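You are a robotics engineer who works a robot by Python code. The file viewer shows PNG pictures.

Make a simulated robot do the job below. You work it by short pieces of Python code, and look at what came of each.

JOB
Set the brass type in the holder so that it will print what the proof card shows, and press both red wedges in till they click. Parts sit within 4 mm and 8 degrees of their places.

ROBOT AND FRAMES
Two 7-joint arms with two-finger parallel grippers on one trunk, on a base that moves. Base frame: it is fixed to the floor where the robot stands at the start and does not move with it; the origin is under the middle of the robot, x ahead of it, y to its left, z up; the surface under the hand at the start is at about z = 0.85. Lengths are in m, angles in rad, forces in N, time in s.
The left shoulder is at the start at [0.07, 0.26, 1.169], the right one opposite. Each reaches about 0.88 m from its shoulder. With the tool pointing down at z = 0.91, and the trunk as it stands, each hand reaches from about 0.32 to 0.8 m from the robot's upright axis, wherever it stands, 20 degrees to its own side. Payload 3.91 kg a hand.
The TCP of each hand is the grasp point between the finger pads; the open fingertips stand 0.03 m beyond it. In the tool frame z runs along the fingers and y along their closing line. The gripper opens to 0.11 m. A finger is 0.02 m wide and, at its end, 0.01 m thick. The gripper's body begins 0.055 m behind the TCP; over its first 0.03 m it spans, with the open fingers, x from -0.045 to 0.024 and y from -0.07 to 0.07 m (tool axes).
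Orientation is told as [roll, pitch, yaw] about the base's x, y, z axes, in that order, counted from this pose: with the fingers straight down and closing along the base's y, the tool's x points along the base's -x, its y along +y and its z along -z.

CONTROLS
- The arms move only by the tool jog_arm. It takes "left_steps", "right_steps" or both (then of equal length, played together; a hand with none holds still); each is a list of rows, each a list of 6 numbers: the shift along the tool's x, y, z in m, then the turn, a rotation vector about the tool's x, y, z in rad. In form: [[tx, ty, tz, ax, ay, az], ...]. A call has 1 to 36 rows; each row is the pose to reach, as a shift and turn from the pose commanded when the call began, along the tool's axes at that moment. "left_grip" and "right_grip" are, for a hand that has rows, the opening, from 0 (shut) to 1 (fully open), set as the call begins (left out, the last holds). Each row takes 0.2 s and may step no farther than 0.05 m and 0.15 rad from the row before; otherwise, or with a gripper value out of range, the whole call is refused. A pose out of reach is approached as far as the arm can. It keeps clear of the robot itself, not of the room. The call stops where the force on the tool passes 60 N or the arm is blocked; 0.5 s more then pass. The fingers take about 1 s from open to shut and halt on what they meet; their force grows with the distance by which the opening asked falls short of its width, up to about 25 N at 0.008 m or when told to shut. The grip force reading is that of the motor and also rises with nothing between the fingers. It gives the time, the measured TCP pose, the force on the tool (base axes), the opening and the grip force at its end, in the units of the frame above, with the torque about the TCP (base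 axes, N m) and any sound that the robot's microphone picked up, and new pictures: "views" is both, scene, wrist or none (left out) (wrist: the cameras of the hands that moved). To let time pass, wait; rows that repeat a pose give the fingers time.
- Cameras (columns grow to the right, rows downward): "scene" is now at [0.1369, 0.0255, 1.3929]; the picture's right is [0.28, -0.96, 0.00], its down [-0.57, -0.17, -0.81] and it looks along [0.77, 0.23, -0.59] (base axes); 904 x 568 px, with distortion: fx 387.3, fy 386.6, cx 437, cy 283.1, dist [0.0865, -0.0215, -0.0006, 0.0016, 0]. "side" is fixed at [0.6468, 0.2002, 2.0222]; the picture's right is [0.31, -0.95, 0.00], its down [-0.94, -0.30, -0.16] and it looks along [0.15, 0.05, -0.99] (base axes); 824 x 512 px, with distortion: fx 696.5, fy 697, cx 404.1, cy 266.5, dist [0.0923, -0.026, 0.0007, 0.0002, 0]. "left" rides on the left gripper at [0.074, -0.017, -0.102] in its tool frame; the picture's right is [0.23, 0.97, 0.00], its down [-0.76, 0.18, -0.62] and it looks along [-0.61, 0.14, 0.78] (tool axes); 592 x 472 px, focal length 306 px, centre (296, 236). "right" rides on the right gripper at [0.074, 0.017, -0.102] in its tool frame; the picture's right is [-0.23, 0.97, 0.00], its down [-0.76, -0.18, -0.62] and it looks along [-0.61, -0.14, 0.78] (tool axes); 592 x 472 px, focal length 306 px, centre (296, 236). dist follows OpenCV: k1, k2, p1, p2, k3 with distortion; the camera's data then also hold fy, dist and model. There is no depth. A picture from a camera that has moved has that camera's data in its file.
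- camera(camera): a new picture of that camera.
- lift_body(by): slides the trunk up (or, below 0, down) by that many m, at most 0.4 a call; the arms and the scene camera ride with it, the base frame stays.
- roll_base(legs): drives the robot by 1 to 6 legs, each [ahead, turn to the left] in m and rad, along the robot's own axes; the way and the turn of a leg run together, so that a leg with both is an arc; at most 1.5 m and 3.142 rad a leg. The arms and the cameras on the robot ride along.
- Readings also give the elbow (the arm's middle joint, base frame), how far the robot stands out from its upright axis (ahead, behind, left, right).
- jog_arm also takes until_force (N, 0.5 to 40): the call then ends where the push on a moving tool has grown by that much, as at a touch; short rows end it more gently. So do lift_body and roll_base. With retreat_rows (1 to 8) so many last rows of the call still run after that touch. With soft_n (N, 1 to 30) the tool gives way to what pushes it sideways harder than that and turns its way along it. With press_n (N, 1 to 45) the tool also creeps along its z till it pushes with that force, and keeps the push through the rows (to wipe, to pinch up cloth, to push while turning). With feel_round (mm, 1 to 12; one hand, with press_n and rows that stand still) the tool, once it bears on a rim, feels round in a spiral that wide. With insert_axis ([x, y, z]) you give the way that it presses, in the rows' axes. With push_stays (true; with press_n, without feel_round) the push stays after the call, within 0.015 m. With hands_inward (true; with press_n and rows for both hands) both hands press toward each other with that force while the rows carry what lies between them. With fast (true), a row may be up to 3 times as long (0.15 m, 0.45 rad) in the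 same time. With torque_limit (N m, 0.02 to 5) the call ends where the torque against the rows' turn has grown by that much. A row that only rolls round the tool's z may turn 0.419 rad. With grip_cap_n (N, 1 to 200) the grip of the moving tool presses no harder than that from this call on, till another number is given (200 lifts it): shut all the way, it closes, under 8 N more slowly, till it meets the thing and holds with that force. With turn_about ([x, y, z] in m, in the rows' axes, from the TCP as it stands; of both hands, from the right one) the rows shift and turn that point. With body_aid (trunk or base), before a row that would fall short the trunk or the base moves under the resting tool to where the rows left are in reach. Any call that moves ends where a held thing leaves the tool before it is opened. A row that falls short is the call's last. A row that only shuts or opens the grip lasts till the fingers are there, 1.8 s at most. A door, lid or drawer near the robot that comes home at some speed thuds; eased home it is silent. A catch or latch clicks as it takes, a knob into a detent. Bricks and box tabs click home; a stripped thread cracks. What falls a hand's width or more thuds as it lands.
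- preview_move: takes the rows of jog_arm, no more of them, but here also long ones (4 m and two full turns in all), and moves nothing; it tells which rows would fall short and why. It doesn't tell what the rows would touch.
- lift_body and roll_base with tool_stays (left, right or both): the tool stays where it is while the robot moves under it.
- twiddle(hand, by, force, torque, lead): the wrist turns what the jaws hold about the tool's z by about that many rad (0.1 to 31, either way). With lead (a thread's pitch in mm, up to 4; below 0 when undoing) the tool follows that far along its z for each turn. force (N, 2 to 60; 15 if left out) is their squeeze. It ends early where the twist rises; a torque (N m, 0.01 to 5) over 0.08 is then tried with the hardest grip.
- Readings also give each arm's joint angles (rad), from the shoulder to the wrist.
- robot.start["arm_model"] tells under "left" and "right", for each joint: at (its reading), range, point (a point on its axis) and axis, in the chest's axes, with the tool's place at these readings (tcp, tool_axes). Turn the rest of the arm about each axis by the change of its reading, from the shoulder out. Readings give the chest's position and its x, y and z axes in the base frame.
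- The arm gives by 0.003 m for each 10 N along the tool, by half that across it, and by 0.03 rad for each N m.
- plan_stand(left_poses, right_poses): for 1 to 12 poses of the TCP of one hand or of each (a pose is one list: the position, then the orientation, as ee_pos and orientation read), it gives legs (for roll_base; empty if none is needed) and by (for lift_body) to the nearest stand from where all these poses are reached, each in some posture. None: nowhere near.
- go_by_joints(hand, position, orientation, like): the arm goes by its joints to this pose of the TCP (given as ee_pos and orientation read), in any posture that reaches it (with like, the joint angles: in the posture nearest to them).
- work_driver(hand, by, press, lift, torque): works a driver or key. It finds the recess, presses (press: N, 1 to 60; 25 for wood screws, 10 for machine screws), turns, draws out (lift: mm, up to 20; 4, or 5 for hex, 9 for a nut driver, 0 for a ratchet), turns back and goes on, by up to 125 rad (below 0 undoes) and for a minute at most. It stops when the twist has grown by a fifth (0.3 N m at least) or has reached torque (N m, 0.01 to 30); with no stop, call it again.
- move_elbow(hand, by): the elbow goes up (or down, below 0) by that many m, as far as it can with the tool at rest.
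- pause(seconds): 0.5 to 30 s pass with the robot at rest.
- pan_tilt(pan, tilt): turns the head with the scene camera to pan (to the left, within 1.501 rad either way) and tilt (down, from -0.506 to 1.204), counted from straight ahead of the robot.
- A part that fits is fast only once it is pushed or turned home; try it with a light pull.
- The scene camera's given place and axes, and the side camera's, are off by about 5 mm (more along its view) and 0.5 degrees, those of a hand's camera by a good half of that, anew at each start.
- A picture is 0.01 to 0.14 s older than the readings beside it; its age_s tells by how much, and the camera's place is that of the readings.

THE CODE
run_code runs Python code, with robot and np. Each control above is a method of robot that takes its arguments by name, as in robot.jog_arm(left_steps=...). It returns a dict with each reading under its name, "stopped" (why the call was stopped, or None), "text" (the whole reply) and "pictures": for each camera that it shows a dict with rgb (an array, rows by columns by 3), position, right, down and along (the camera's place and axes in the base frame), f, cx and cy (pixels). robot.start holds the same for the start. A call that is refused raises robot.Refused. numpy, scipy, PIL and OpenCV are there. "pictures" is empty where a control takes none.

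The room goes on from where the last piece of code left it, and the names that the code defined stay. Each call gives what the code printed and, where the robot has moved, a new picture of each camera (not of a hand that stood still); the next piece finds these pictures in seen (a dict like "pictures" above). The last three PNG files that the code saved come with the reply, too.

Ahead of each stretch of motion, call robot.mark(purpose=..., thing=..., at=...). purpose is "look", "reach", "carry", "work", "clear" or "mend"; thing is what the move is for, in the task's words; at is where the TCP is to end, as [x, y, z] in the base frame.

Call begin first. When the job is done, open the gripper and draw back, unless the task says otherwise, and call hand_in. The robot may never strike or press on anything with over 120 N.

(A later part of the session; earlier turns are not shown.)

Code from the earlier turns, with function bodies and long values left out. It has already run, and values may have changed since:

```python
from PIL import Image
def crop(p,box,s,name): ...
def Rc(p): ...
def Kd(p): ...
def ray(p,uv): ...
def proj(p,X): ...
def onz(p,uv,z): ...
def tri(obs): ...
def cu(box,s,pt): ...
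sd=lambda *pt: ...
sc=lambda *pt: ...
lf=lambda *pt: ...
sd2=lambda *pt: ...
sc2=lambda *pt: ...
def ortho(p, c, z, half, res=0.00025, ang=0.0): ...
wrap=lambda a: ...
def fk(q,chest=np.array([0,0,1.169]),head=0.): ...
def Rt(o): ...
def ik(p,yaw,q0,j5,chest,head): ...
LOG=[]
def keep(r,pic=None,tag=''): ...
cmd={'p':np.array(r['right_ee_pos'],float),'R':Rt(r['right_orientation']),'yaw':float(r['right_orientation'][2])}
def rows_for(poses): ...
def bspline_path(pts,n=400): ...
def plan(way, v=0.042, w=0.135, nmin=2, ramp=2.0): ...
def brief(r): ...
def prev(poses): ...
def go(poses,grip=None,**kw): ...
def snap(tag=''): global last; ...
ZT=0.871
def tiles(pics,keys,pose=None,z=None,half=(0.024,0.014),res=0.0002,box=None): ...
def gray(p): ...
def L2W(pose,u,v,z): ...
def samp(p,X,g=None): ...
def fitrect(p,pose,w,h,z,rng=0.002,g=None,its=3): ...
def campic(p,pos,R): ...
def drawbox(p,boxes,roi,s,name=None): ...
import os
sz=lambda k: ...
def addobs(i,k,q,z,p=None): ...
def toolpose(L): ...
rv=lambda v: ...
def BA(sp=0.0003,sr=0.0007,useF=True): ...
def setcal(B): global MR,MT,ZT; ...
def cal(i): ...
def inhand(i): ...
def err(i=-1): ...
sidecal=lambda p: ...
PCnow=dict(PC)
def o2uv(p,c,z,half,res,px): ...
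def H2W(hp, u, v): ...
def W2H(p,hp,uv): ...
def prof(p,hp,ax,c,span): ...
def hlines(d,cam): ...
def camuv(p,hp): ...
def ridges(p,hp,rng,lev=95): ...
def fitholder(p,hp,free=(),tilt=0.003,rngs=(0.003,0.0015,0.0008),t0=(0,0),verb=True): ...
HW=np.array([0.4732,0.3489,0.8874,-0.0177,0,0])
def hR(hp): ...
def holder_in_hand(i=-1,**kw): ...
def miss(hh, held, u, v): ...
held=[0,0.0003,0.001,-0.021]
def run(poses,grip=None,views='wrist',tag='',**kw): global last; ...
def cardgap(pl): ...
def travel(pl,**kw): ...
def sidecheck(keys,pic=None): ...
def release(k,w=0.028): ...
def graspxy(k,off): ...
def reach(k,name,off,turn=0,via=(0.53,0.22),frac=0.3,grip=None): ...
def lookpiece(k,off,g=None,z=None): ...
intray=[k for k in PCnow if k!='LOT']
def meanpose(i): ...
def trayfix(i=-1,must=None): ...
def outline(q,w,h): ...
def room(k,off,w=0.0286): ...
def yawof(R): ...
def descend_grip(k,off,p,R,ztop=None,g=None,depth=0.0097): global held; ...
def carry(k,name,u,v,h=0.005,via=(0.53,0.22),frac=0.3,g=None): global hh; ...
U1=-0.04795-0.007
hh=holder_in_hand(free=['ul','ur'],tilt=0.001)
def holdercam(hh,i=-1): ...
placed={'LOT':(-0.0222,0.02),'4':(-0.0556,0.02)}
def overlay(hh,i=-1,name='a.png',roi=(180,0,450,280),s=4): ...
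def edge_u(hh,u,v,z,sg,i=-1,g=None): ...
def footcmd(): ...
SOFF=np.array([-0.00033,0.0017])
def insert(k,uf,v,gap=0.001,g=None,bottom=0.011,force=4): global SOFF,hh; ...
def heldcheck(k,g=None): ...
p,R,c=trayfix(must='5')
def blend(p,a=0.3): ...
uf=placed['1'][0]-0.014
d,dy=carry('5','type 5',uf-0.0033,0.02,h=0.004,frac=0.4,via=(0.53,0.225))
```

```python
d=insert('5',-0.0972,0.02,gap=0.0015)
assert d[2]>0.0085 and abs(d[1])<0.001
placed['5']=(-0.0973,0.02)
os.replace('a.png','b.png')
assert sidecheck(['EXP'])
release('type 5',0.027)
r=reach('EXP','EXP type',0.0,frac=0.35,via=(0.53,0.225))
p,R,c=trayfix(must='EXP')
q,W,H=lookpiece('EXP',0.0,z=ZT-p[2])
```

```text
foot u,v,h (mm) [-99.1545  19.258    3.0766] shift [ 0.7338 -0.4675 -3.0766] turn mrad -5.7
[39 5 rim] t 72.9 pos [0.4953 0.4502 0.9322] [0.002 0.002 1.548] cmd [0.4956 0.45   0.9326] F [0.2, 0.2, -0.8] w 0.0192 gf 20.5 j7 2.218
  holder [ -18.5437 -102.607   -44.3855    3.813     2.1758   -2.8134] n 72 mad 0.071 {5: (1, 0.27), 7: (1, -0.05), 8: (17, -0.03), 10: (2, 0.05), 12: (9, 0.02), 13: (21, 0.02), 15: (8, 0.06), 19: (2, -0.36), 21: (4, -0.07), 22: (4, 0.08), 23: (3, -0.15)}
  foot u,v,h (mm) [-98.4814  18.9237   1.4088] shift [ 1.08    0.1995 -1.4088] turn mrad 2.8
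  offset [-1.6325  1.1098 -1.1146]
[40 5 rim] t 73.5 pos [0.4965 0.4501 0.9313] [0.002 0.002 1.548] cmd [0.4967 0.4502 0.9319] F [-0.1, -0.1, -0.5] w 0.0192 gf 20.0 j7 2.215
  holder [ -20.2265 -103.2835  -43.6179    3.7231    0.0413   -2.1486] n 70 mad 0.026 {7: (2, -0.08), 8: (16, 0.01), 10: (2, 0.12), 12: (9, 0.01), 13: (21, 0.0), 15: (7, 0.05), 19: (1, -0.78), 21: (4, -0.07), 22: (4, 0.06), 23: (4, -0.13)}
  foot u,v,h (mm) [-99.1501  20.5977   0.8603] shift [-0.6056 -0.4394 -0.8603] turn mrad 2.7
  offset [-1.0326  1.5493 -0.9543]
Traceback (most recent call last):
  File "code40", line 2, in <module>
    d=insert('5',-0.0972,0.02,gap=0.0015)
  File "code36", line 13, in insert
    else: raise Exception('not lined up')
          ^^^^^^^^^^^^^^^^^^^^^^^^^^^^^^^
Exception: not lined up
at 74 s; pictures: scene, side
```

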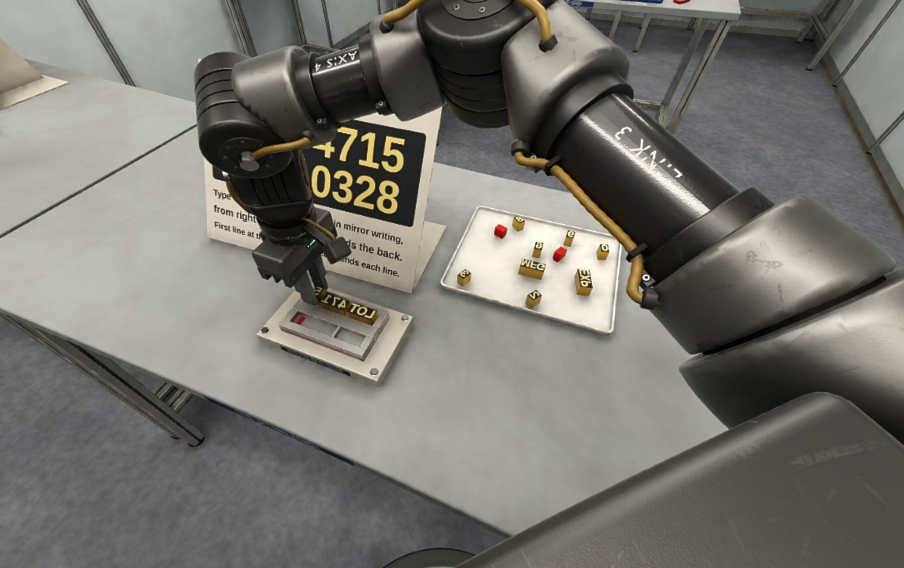

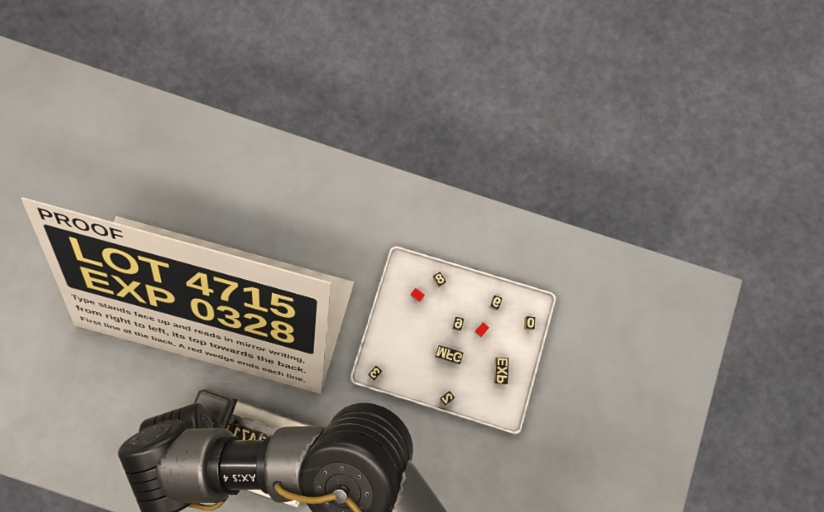

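```python
def lower(k,uf,v,gap,bottom=0.011,force=4):
    global hh,SOFF
    hh=holder_in_hand(tilt=0.0015,verb=False);d,dy=miss(hh,held,uf-gap,v)
    o=H2W(HW,uf-gap,v)-d-footcmd();SOFF=.4*SOFF+.6*o[:2]
    t=cmd['p']+d*[.8,1,1];y=cmd['yaw']+dy*.3;s=hR(HW)@np.array([0,-gap,0])
    r=run([(t+[0,0,-a]+s*b,y) for a,b in ((0,0),(0.003,0),(0.006,.6),(0.008,1),(bottom,1))],until_force=force,tag=k+' in')
    hh=holder_in_hand(tilt=0.0015,verb=False);d,dy=miss(hh,held,uf,v)
    crop(LOG[-1]['pic'],(180,40,450,280),4,'b.png');return d
def insert(k,uf,v,gap=0.001,bottom=0.011,force=4,tol=0.0006):
    global hh
    hh=holder_in_hand(tilt=0.0015,verb=False);d,dy=miss(hh,held,uf-gap,v)
    tg=H2W(HW,uf-gap,v);ds=tg[:2]-SOFF-footcmd()[:2];w=np.array([.5,.5]);d[:2]=w*ds+(1-w)*d[:2];dy*=.5
    for n in range(2):
        r=run([(cmd['p']+d+[0,0,0.0011-0.0004*n],cmd['yaw']+dy)],tag=k+' rim');assert not r['stopped']
        hh=holder_in_hand(tilt=0.0015);d,dy=miss(hh,held,uf-gap,v);o=tg-d-footcmd();print('  offset',o*1e3);dy*=.5
        if abs(d[0])<tol+n*.0003 and abs(d[1])<tol+n*.0003+gap*.6: break
        d[:2]*=.8
    else: raise Exception('not lined up')
    return lower(k,uf,v,gap,bottom,force)
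d=lower('5',-0.0972,0.02,0.0015)
assert d[2]>0.0085 and abs(d[1])<0.001
placed['5']=(-0.0973,0.02)
assert sidecheck(['EXP'])
release('type 5',0.027)
r=reach('EXP','EXP type',0.0,frac=0.35,via=(0.53,0.225))
p,R,c=trayfix(must='EXP')
q,W,H=lookpiece('EXP',0.0,z=ZT-p[2])
```

```text
foot u,v,h (mm) [-99.1501  20.5977   0.8603] shift [-0.6056 -0.4394 -0.8603] turn mrad 2.7
[41 5 in] t 75.3 pos [0.4959 0.4484 0.9212] [0.002 0.002 1.548] cmd [0.4961 0.4482 0.9209] F [0.5, 0.1, 0.6] w 0.0192 gf 20.0 j7 2.218
  >> stopped in row 5 (right hand): the force on the tool changed by as much as was asked; the commanded pose now lies on the row's line, as far along as the tool got
  foot u,v,h (mm) [-97.1311  20.4139  -9.6603] shift [-0.4126  0.0762  9.6603] turn mrad 3.6
  side EXP [ 0.3 -0.1  0.2] 42.8 20.5
[42 release] t 75.8 pos [0.497  0.4466 0.9186] [0.002 0.002 1.557] cmd [0.4961 0.4482 0.9209] F [0.0, -0.6, 0.5] w 0.027 gf 0.0 j7 2.211
card gap 0.075
17 rows: every row is in reach
[43 EXP hover] t 79.6 pos [0.7129 0.0584 0.9142] [-0.003  0.001 -2.899] cmd [0.7125 0.0598 0.914 ] F [0.7, -0.5, 0.1] w 0.027 gf 0.1 j7 -0.173
  tray fix ['EXP', '2', '6', 'MFG'] res [-0.1  0.1  0.1 -0.1 -0.  -0.1  0.   0. ] true-cmd [-0.24 -0.32  0.48] [ 2.3 -1.5  0.7]
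  piece in hand [ 0.1 -0.3  0.1] W,H 41.8 19.7 z -0.0387
at 80 s; pictures: scene, right, side, b.png, a.png
```

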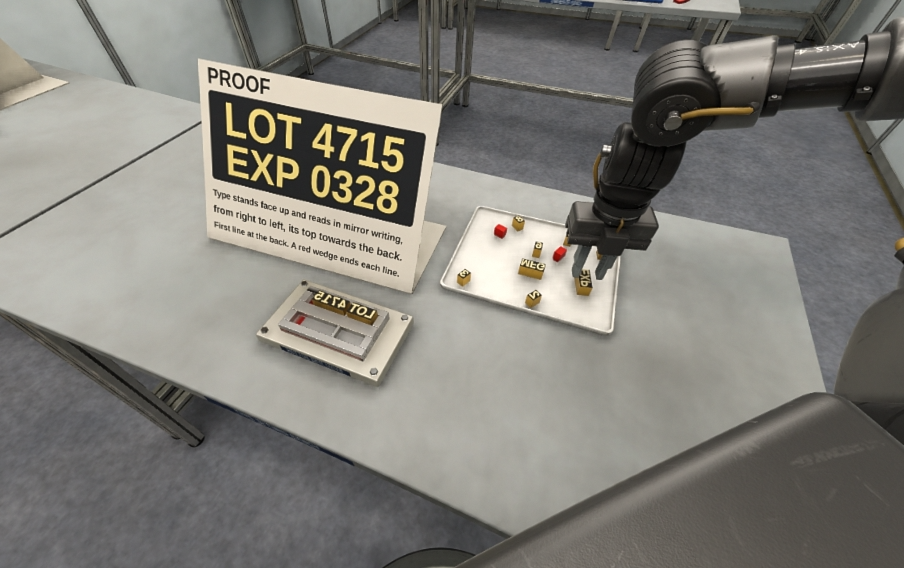

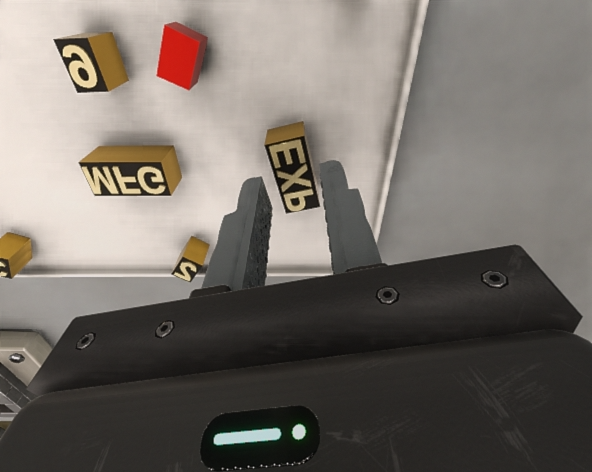

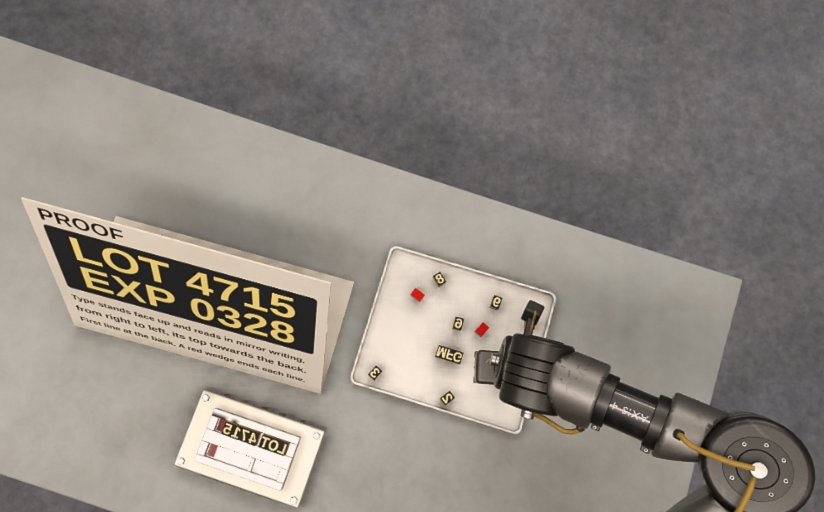

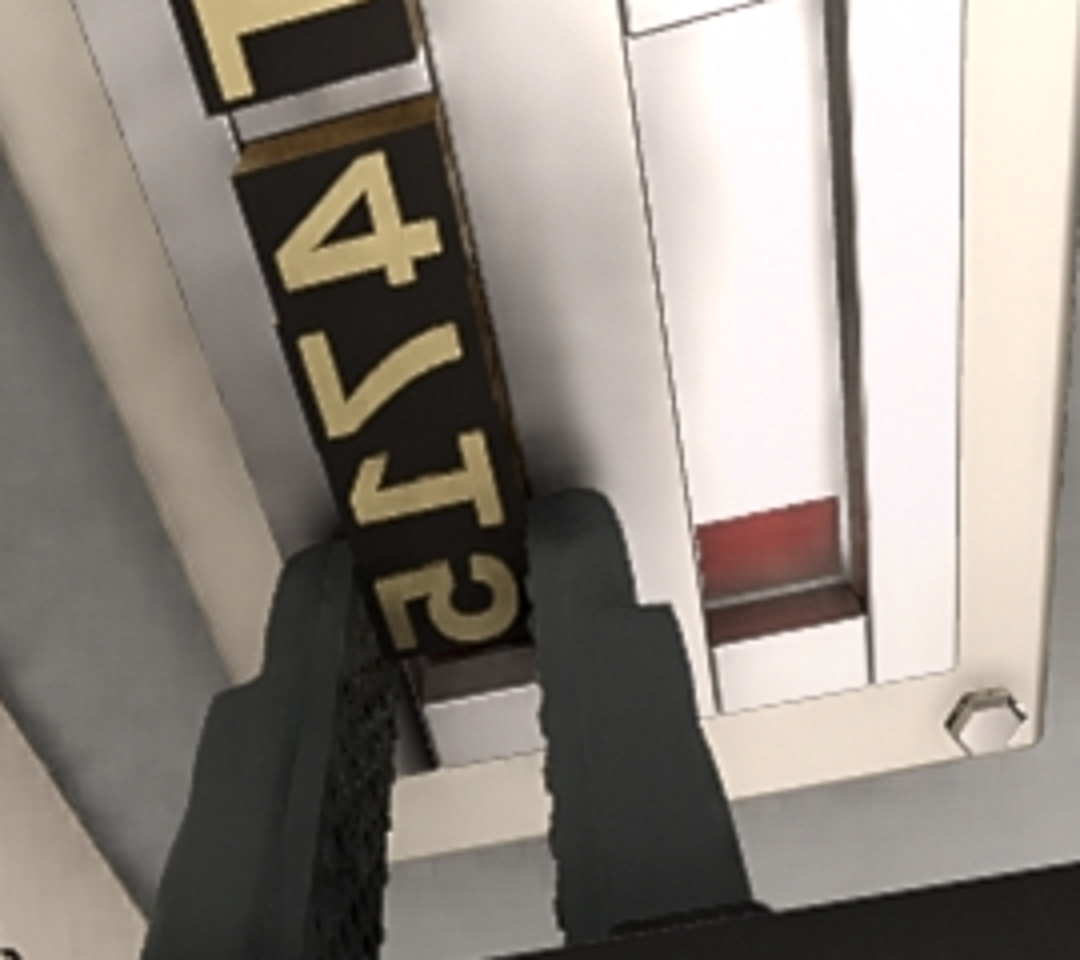

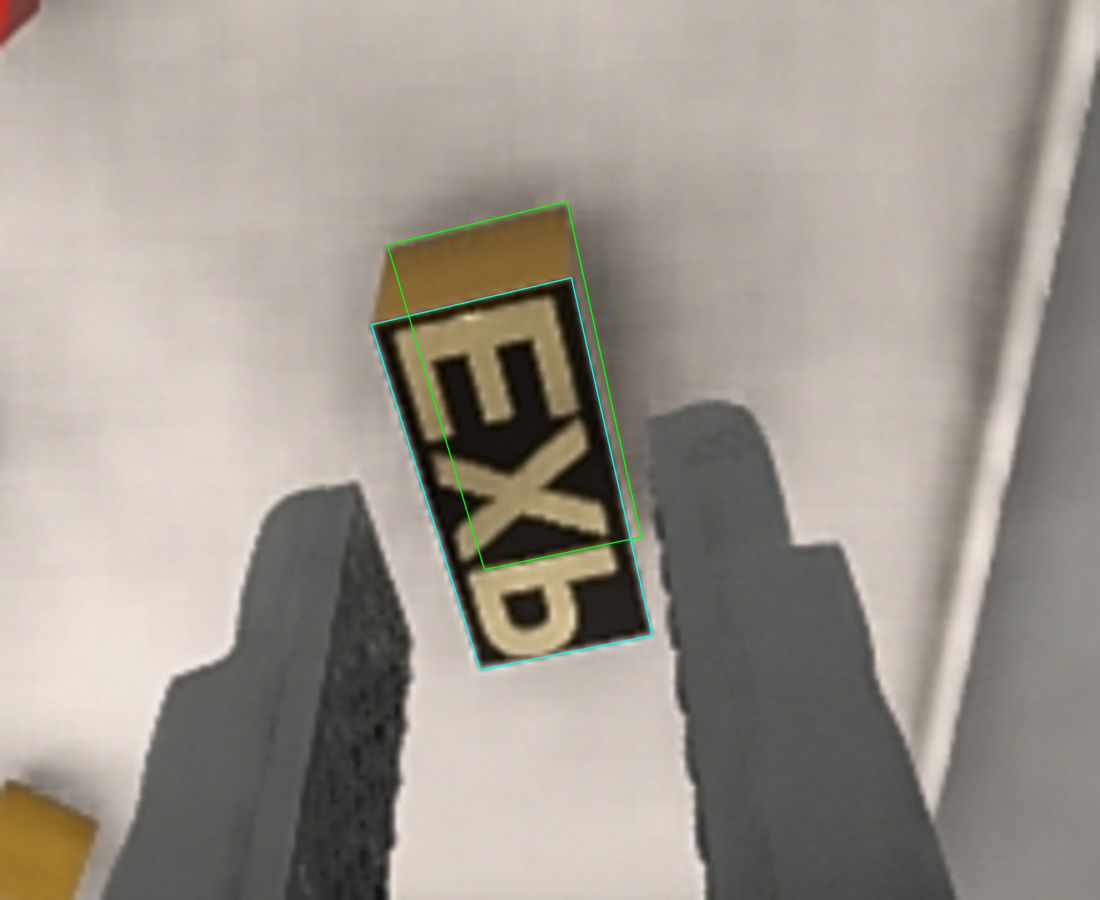

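```python
OFFS=np.array([-0.0007,0.0015,-0.0008])
descend_grip('EXP',0.0,blend(p),R)
d,dy=carry('EXP','EXP type',-0.0216,-0.02,h=0.0045,frac=0.35,via=(0.52,0.22))
err();overlay(hh,roi=(150,30,420,290))
print(fitrect(inhand(-1),held[:3],*sz('EXP'),held[3],rng=0.001))
```

```text
[44 EXP pre] t 80.6 pos [0.7141 0.0604 0.8971] [-0.003  0.003 -2.901] cmd [0.7127 0.06   0.8956] F [-0.1, -0.4, 0.5] w 0.027 gf 0.0 j7 -0.175
  tray fix ['EXP', '6', 'MFG'] res [-0.1  0.  -0.  -0.1  0.1  0.1] true-cmd [-0.44  0.98  0.64] [ 1.9 -3.1 -1. ]
  piece in hand [-1.33  0.07  0.25] W,H 41.9 19.75 z -0.0205
[45 EXP grip] t 81.4 pos [0.7143 0.0606 0.8969] [-0.003  0.003 -2.901] cmd [0.7127 0.06   0.8956] F [-0.9, 0.3, 1.0] w 0.0196 gf 21.6 j7 -0.175
  held [  0.       0.0692   1.     -20.4614] edge shifts [-0.4  0.4]
card gap 0.111
18 rows: every row is in reach
[46 EXP over] t 85.4 pos [0.4541 0.3701 0.9333] [-0.007  0.     1.552] cmd [0.4543 0.3692 0.9347] F [1.0, 0.7, -1.6] w 0.0196 gf 20.6 j7 2.525
  held [  0.       0.1892   1.     -19.9702] edge shifts [-0.05 -0.1 ]
  holder [ 20.8894 -22.4045 -47.3583   1.8804  -0.5277   4.7316] n 22 mad 0.009 {0: (2, 0.03), 3: (2, -0.02), 6: (2, -0.05), 9: (2, 0.04), 13: (7, -0.0), 14: (7, 0.0)}
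  foot u,v,h (mm) [-22.6227 -20.8721   5.2705] shift [ 0.8538 -1.038  -5.2705] turn mrad 0.9
  cam-pose - cmd (mm) [-1.9313  2.1228 -1.3011] mrad [ 1.1451 -4.5565 -1.0762]  reading-cmd [-0.1821  0.9386 -1.3702]
(array([-0.0002,  0.0002,  0.001 ]), np.float64(0.0418), np.float64(0.019900000000000004))
at 85 s; pictures: scene, right, side, a.png
```

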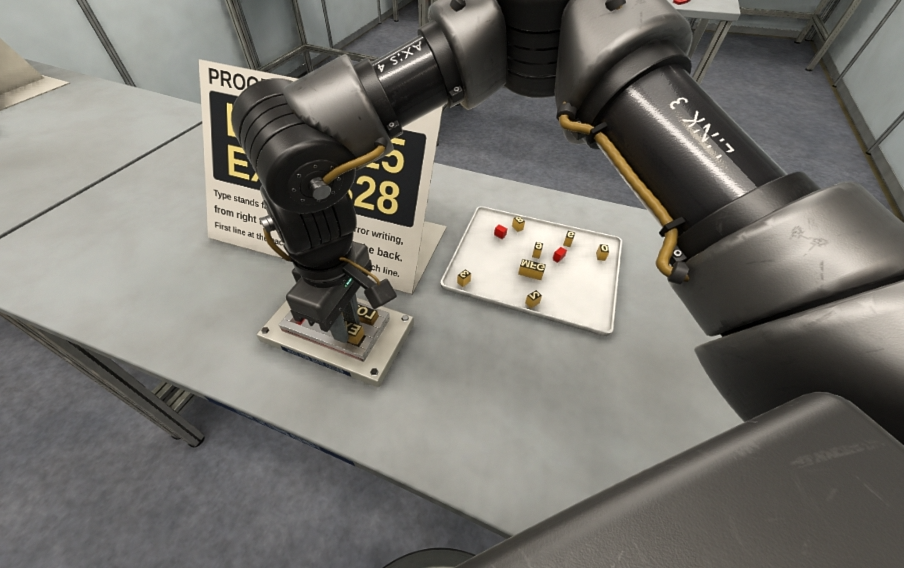

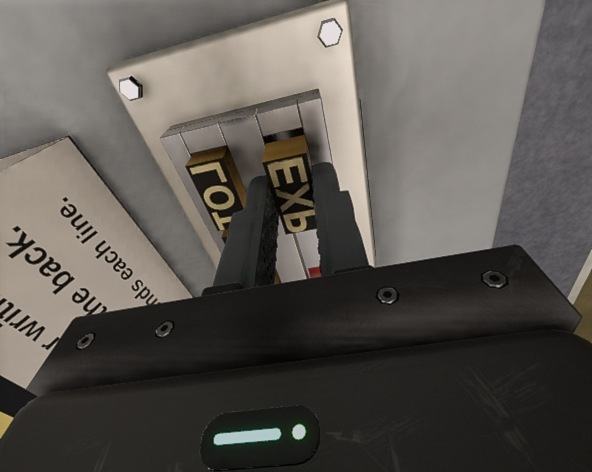

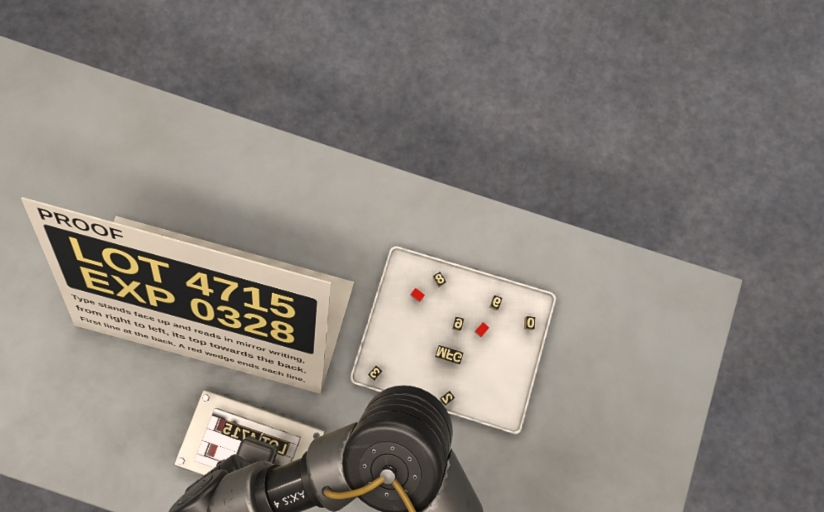

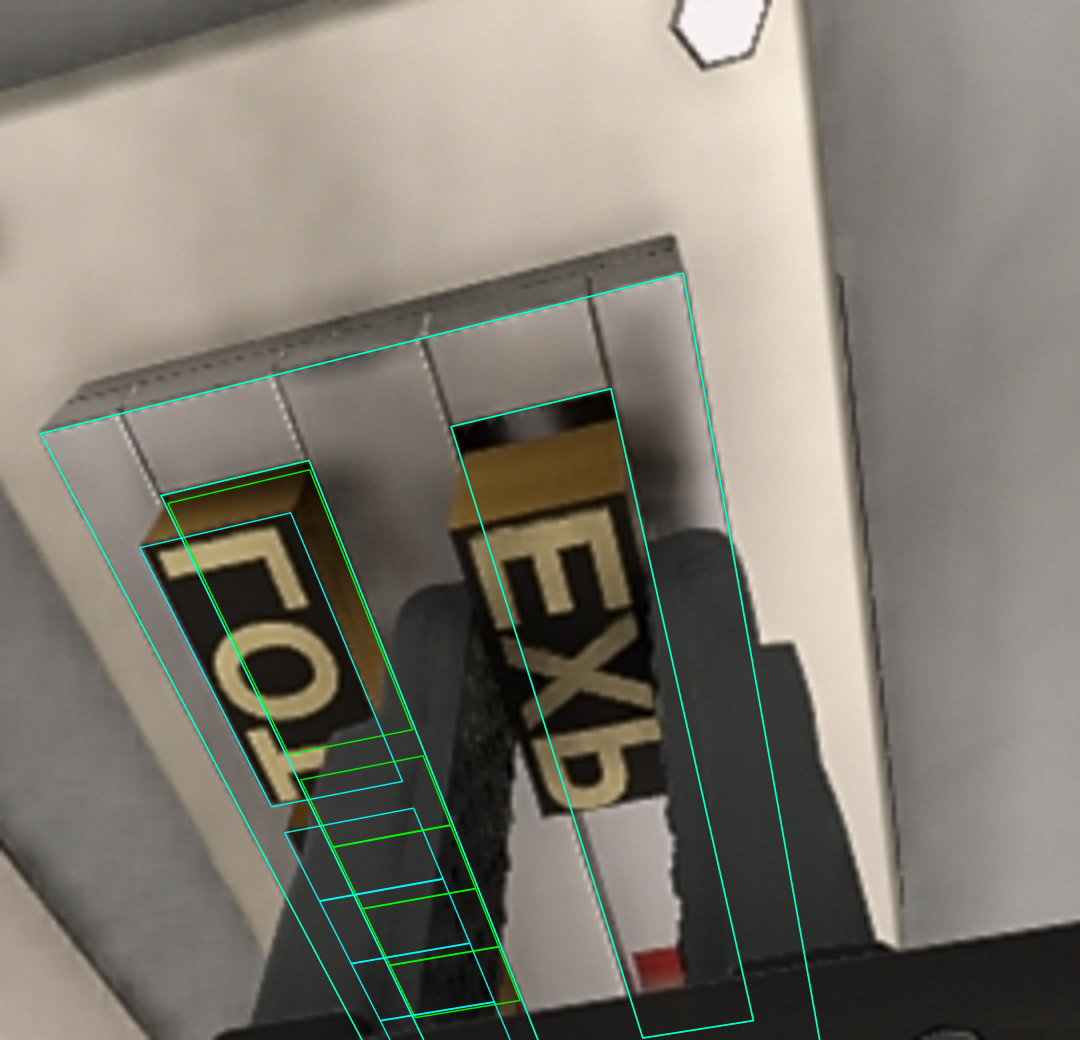

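```python
held=[-0.0001,0.0003,0.001,-0.0202]
d=insert('EXP',-0.0217,-0.02,gap=0.0,tol=0.0005)
assert d[2]>0.0085 and abs(d[1])<0.001
placed['EXP']=(-0.0215,-0.02);placed['LOT']=(-0.0219,0.02)
assert sidecheck(['0'])
release('EXP type',0.027)
r=reach('0','type 0',0.0043,frac=0.35,via=(0.53,0.24))
p,R,c=trayfix(must='0')
q,W,H=lookpiece('0',0.0043,z=ZT-p[2])
Image.fromarray(np.hstack([ortho(cc,PCnow['0'][:2],ZT+0.0006,(0.009,0.012),0.00005,PCnow['0'][2]) for cc in (c,trayfix(13)[2],trayfix(20)[2])])).save('c.png')
```

```text
foot u,v,h (mm) [-22.7429 -20.9834   5.0516] shift [ 0.9648 -1.0601 -5.0516] turn mrad 0.7
[47 EXP rim] t 86.1 pos [0.455  0.3693 0.9308] [-0.005  0.     1.553] cmd [0.4549 0.3685 0.9307] F [-0.1, 0.3, -1.0] w 0.0196 gf 21.0 j7 2.524
  holder [ 19.5845 -21.8687 -42.6776   0.8634  -0.2476   4.8932] n 23 mad 0.011 {0: (2, -0.0), 3: (2, -0.02), 6: (2, 0.0), 9: (2, 0.01), 12: (1, 0.1), 13: (7, 0.01), 14: (7, -0.01)}
  foot u,v,h (mm) [-22.1856 -19.6674   0.3868] shift [-0.3411 -0.4796 -0.3868] turn mrad -0.1
  offset [-0.8426  2.5885 -0.7318]
  foot u,v,h (mm) [-22.1856 -19.6674   0.3868] shift [-0.3411 -0.4796 -0.3868] turn mrad -0.1
[48 EXP in] t 87.9 pos [0.4534 0.3683 0.9219] [-0.005  0.     1.553] cmd [0.4546 0.3681 0.9214] F [0.2, 0.1, -1.6] w 0.0196 gf 21.4 j7 2.52
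  >> stopped in row 5 (right hand): the force on the tool changed by as much as was asked; the commanded pose now lies on the row's line, as far along as the tool got
  foot u,v,h (mm) [-21.2191 -19.5998  -8.5806] shift [-0.3916  0.4879  8.5806] turn mrad 0.8
  side 0 [0.  0.1 0.6] 14.5 20.5
[49 release] t 88.4 pos [0.4556 0.3671 0.9197] [-0.005  0.     1.553] cmd [0.4546 0.3681 0.9214] F [0.4, -0.4, 0.2] w 0.0268 gf 0.1 j7 2.52
card gap 0.087
16 rows: every row is in reach
[50 0 hover] t 92.1 pos [0.8013 0.0399 0.9141] [-0.001  0.001  1.78 ] cmd [0.8    0.0412 0.914 ] F [0.0, -0.4, 0.7] w 0.0268 gf 0.0 j7 1.093
  tray fix ['0'] res [-0.  0.] true-cmd [ 0.68 -1.2   0.68] [ 0.6 -1.8 -0.4]
  piece in hand [-0.48 -2.98  0.15] W,H 13.7 19.8 z -0.0389
  tray fix ['0', '2', '6', '9', 'MFG'] res [ 0.   0.1  0.1 -0.  -0.   0.1  0.  -0.  -0.1 -0.2] true-cmd [-68.25  53.87  -1.64] [  -1.8    6.1 2715.7]
  tray fix ['8', '6', '9'] res [-0.1  0.2 -0.  -0.2  0.2 -0. ] true-cmd [ 30.16 119.15  -0.62] [    3.8    -3.8 -1878.7]
at 92 s; pictures: scene, right, side, b.png, a.png, c.png
```

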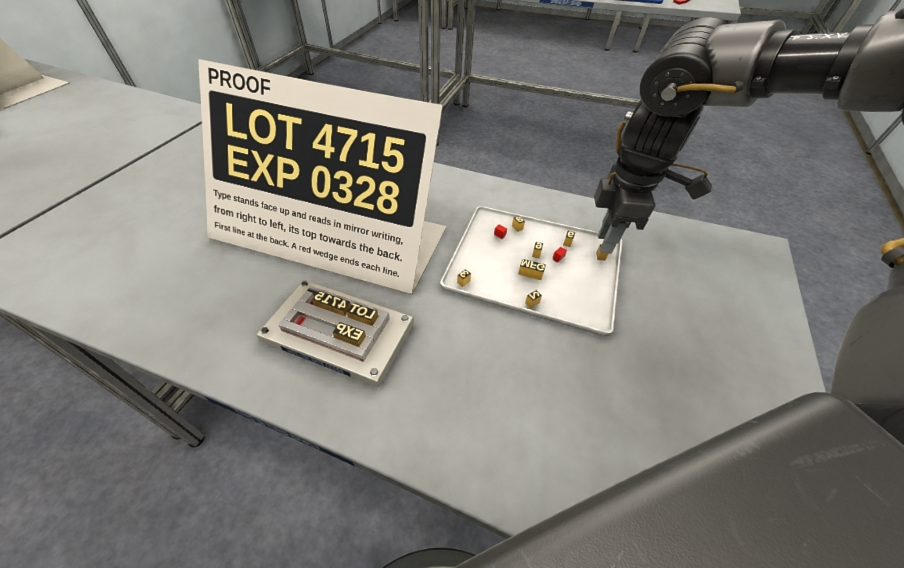

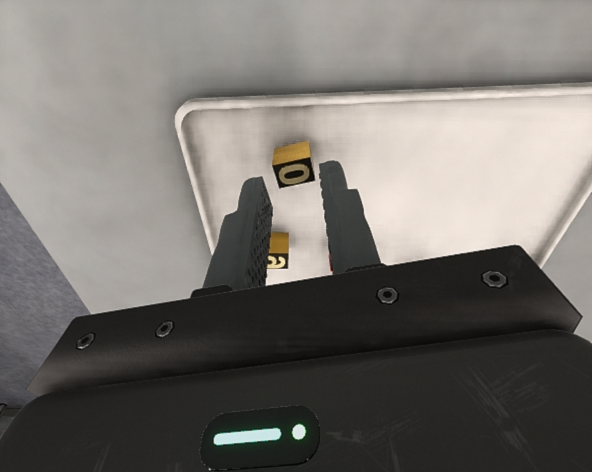

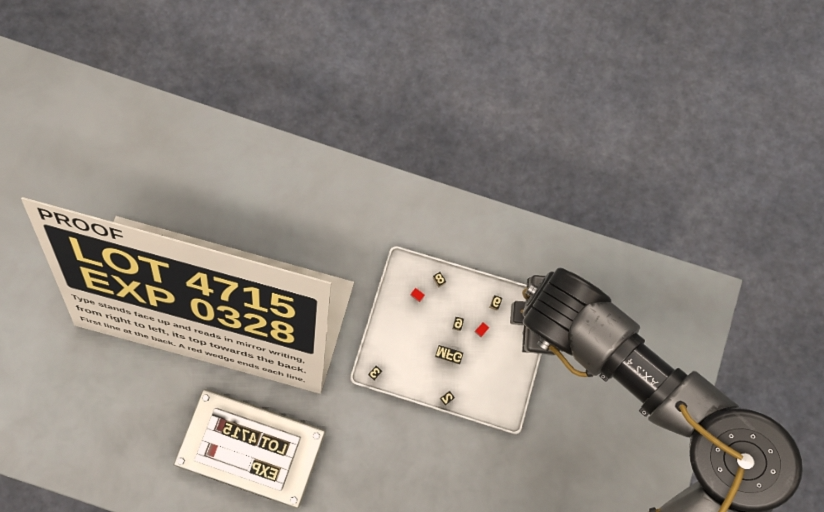

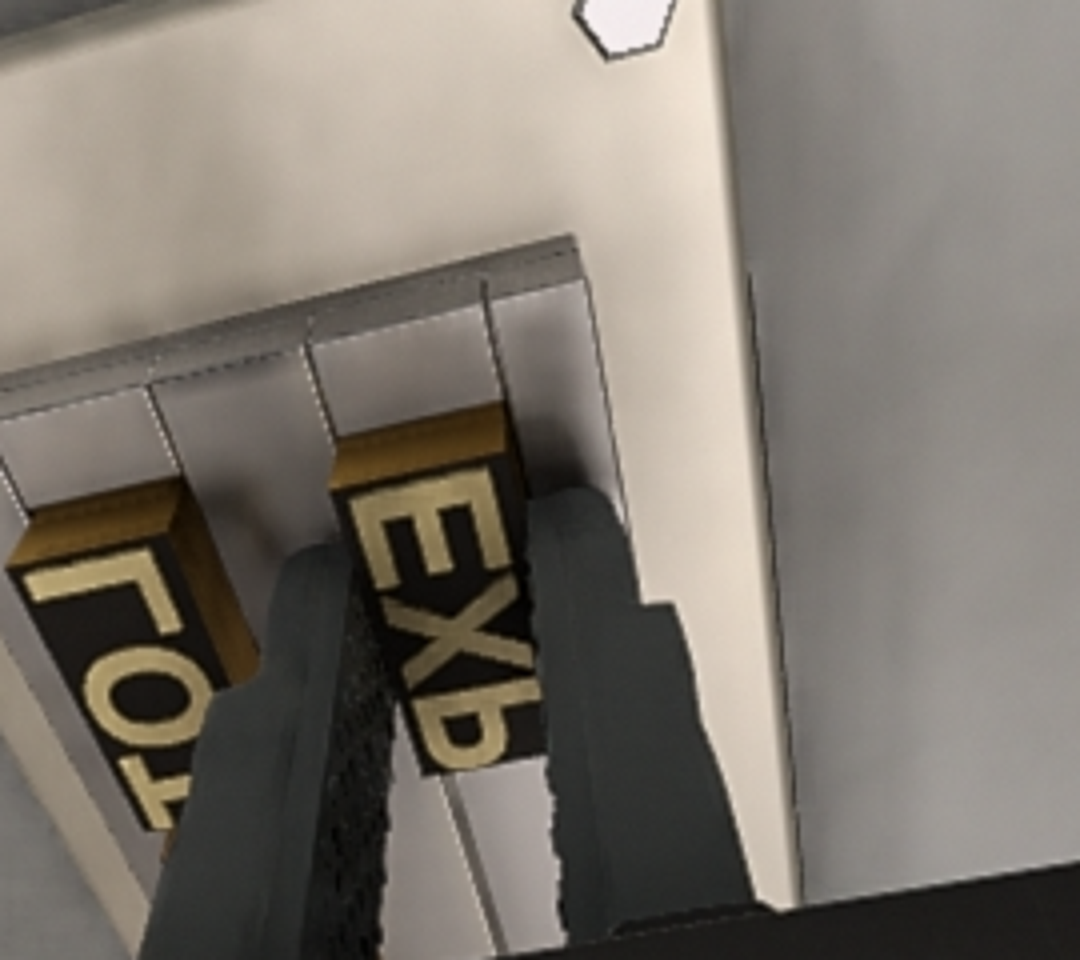

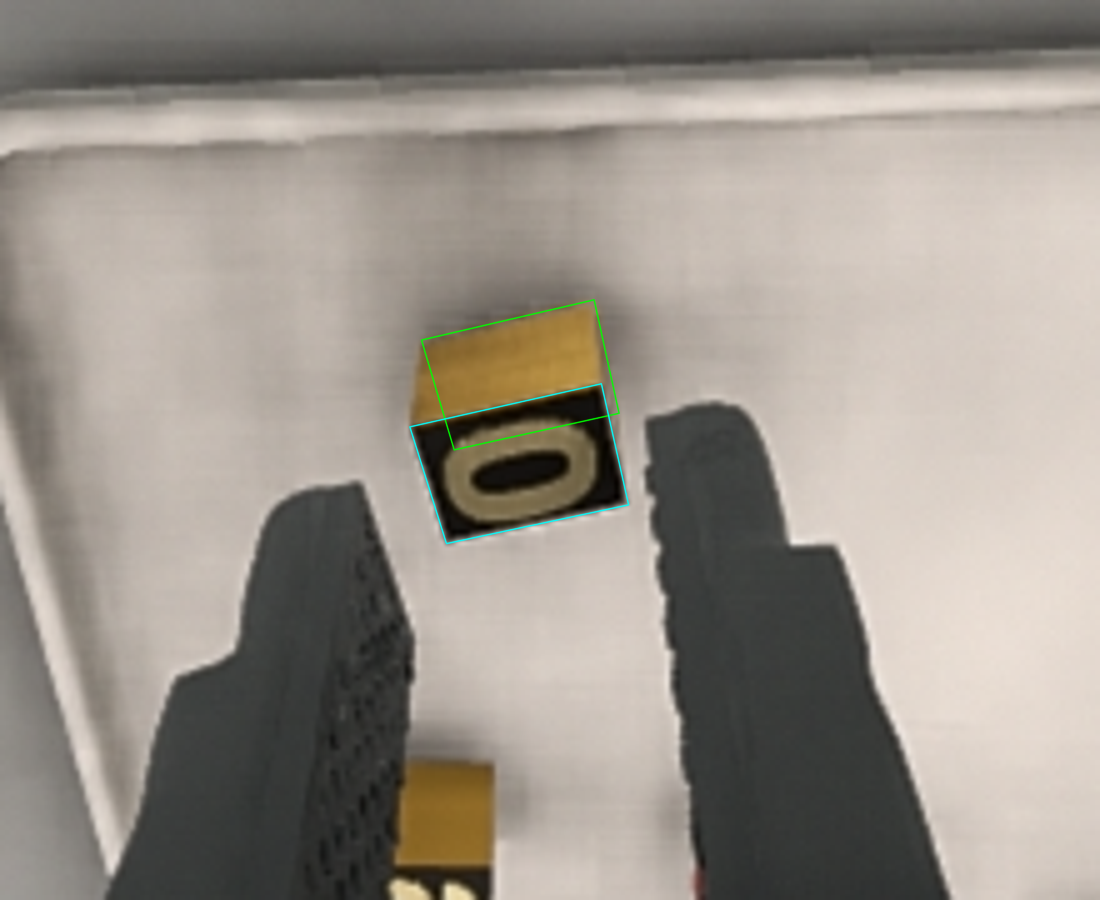

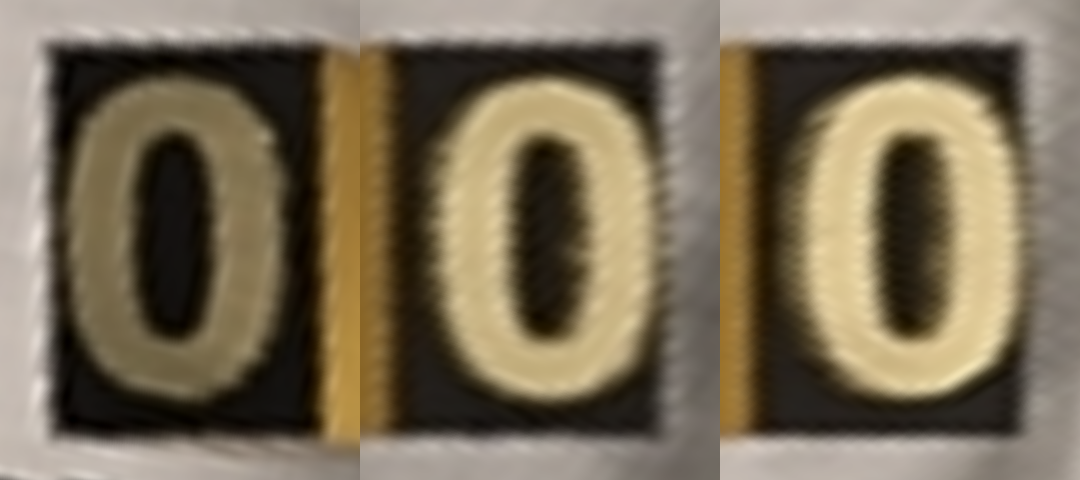

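```python
OFFS=np.array([-0.0010,0.0022,-0.0006])
descend_grip('0',0.0043,blend(p),R)
d,dy=carry('0','type 0',U1-0.0025,-0.02,h=0.0045,frac=0.35,via=(0.52,0.23))
err();overlay(hh,roi=(150,0,430,290))
```

```text
[51 0 pre] t 93.2 pos [0.8009 0.043  0.8967] [-0.002  0.001  1.78 ] cmd [0.7995 0.0421 0.8954] F [0.1, -1.0, -0.4] w 0.0268 gf 0.0 j7 1.101
  tray fix ['0'] res [ 0. -0.] true-cmd [0.49 0.89 1.32] [ 0.2 -2.4 -0.1]
  piece in hand [-0.4 -6.   0.1] W,H 13.8 20.0 z -0.0209
Traceback (most recent call last):
  File "code44", line 3, in <module>
    descend_grip('0',0.0043,blend(p),R)
    ~~~~~~~~~~~~^^^^^^^^^^^^^^^^^^^^^^^
  File "code29", line 11, in descend_grip
    assert abs(q[0])<0.002 and abs(q[1]+off)<0.0015 and abs(W-sz(k)[0])<.001 and abs(H-.02)<.001 and abs(q[2])<.05
           ^^^^^^^^^^^^^^^^^^^^^^^^^^^^^^^^^^^^^^^^^^^^^^^^^^^^^^^^^^^^^^^^^^^^^^^^^^^^^^^^^^^^^^^^^^^^^^^^^^^^^^^
AssertionError
at 93 s; pictures: scene, right, side, a.png
```

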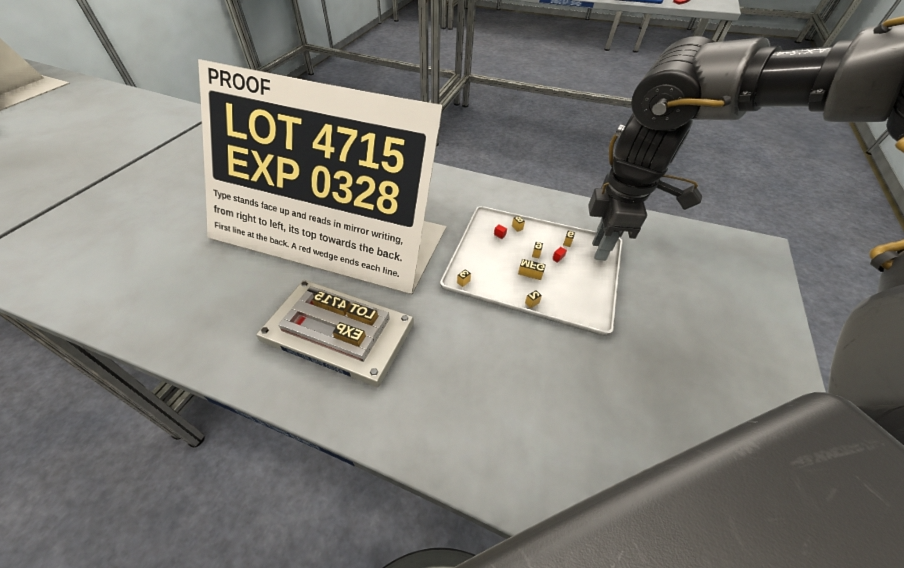

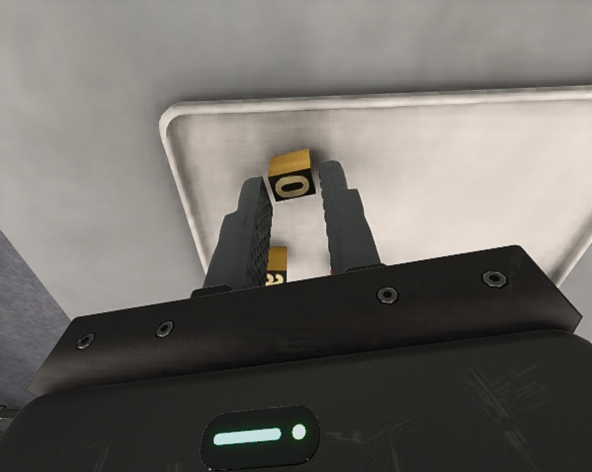

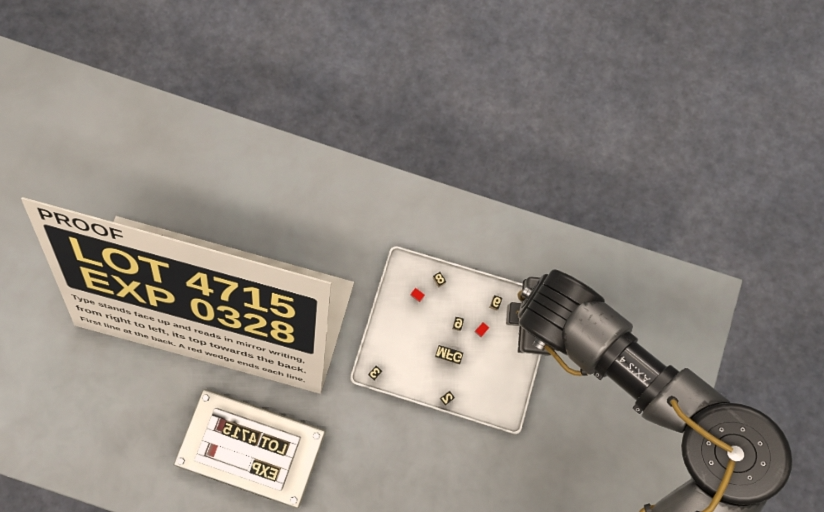

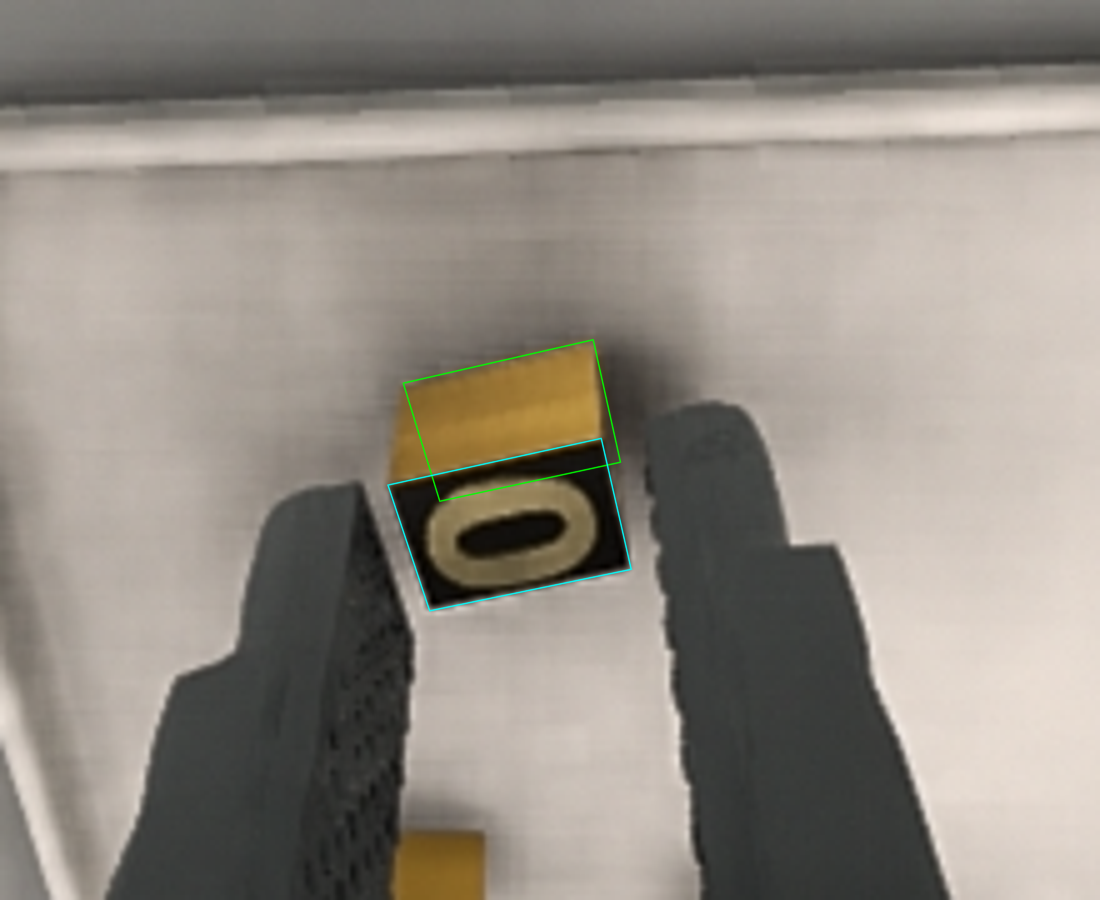

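```python
r=run([(cmd['p'],cmd['yaw'])],grip=0.011,tag='0 grip');assert 0.017<r['right_grip_width']<0.0215
held=[0,-0.0060,0.001,-0.0208];heldcheck('0');intray.remove('0')
d,dy=carry('0','type 0',U1-0.0025,-0.02,h=0.0045,frac=0.35,via=(0.52,0.23))
err();overlay(hh,roi=(150,0,430,290))
drawbox(inhand(-1),[(held[:3],0.014,0.02,held[3]-0.021,held[3])],(250,140,335,215),12,'b.png');
```

```text
[52 0 grip] t 94.0 pos [0.8013 0.0427 0.8964] [-0.002  0.001  1.78 ] cmd [0.7995 0.0421 0.8954] F [1.1, -1.0, -0.6] w 0.0188 gf 21.9 j7 1.101
  held [  0.   -6.    1.  -20.8] edge shifts [-0.55  0.4 ]
card gap 0.094
18 rows: every row is in reach
[53 0 over] t 98.0 pos [0.454  0.4104 0.9347] [-0.002 -0.002  1.555] cmd [0.4553 0.4104 0.9347] F [-0.2, -0.5, -0.7] w 0.0188 gf 21.2 j7 2.424
  held [  0.      -5.8575   1.     -20.2167] edge shifts [-0.1  -0.05]
  holder [ 20.229  -64.2683 -47.9672  -1.1553  -0.4403   3.2539] n 51 mad 0.049 {0: (2, -0.08), 3: (2, -0.02), 6: (2, 0.01), 7: (2, -0.02), 9: (1, 0.11), 12: (11, 0.04), 13: (17, 0.01), 14: (13, 0.1), 23: (1, -0.08)}
  foot u,v,h (mm) [-58.3923 -20.3153   5.7411] shift [ 0.2985 -0.9478 -5.7411] turn mrad -2.2
  cam-pose - cmd (mm) [-1.8961  3.6592 -0.4969] mrad [ 1.9507 -4.107   1.3279]  reading-cmd [-1.3236  0.0484 -0.0167]
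at 98 s; pictures: scene, right, side, a.png, b.png
```

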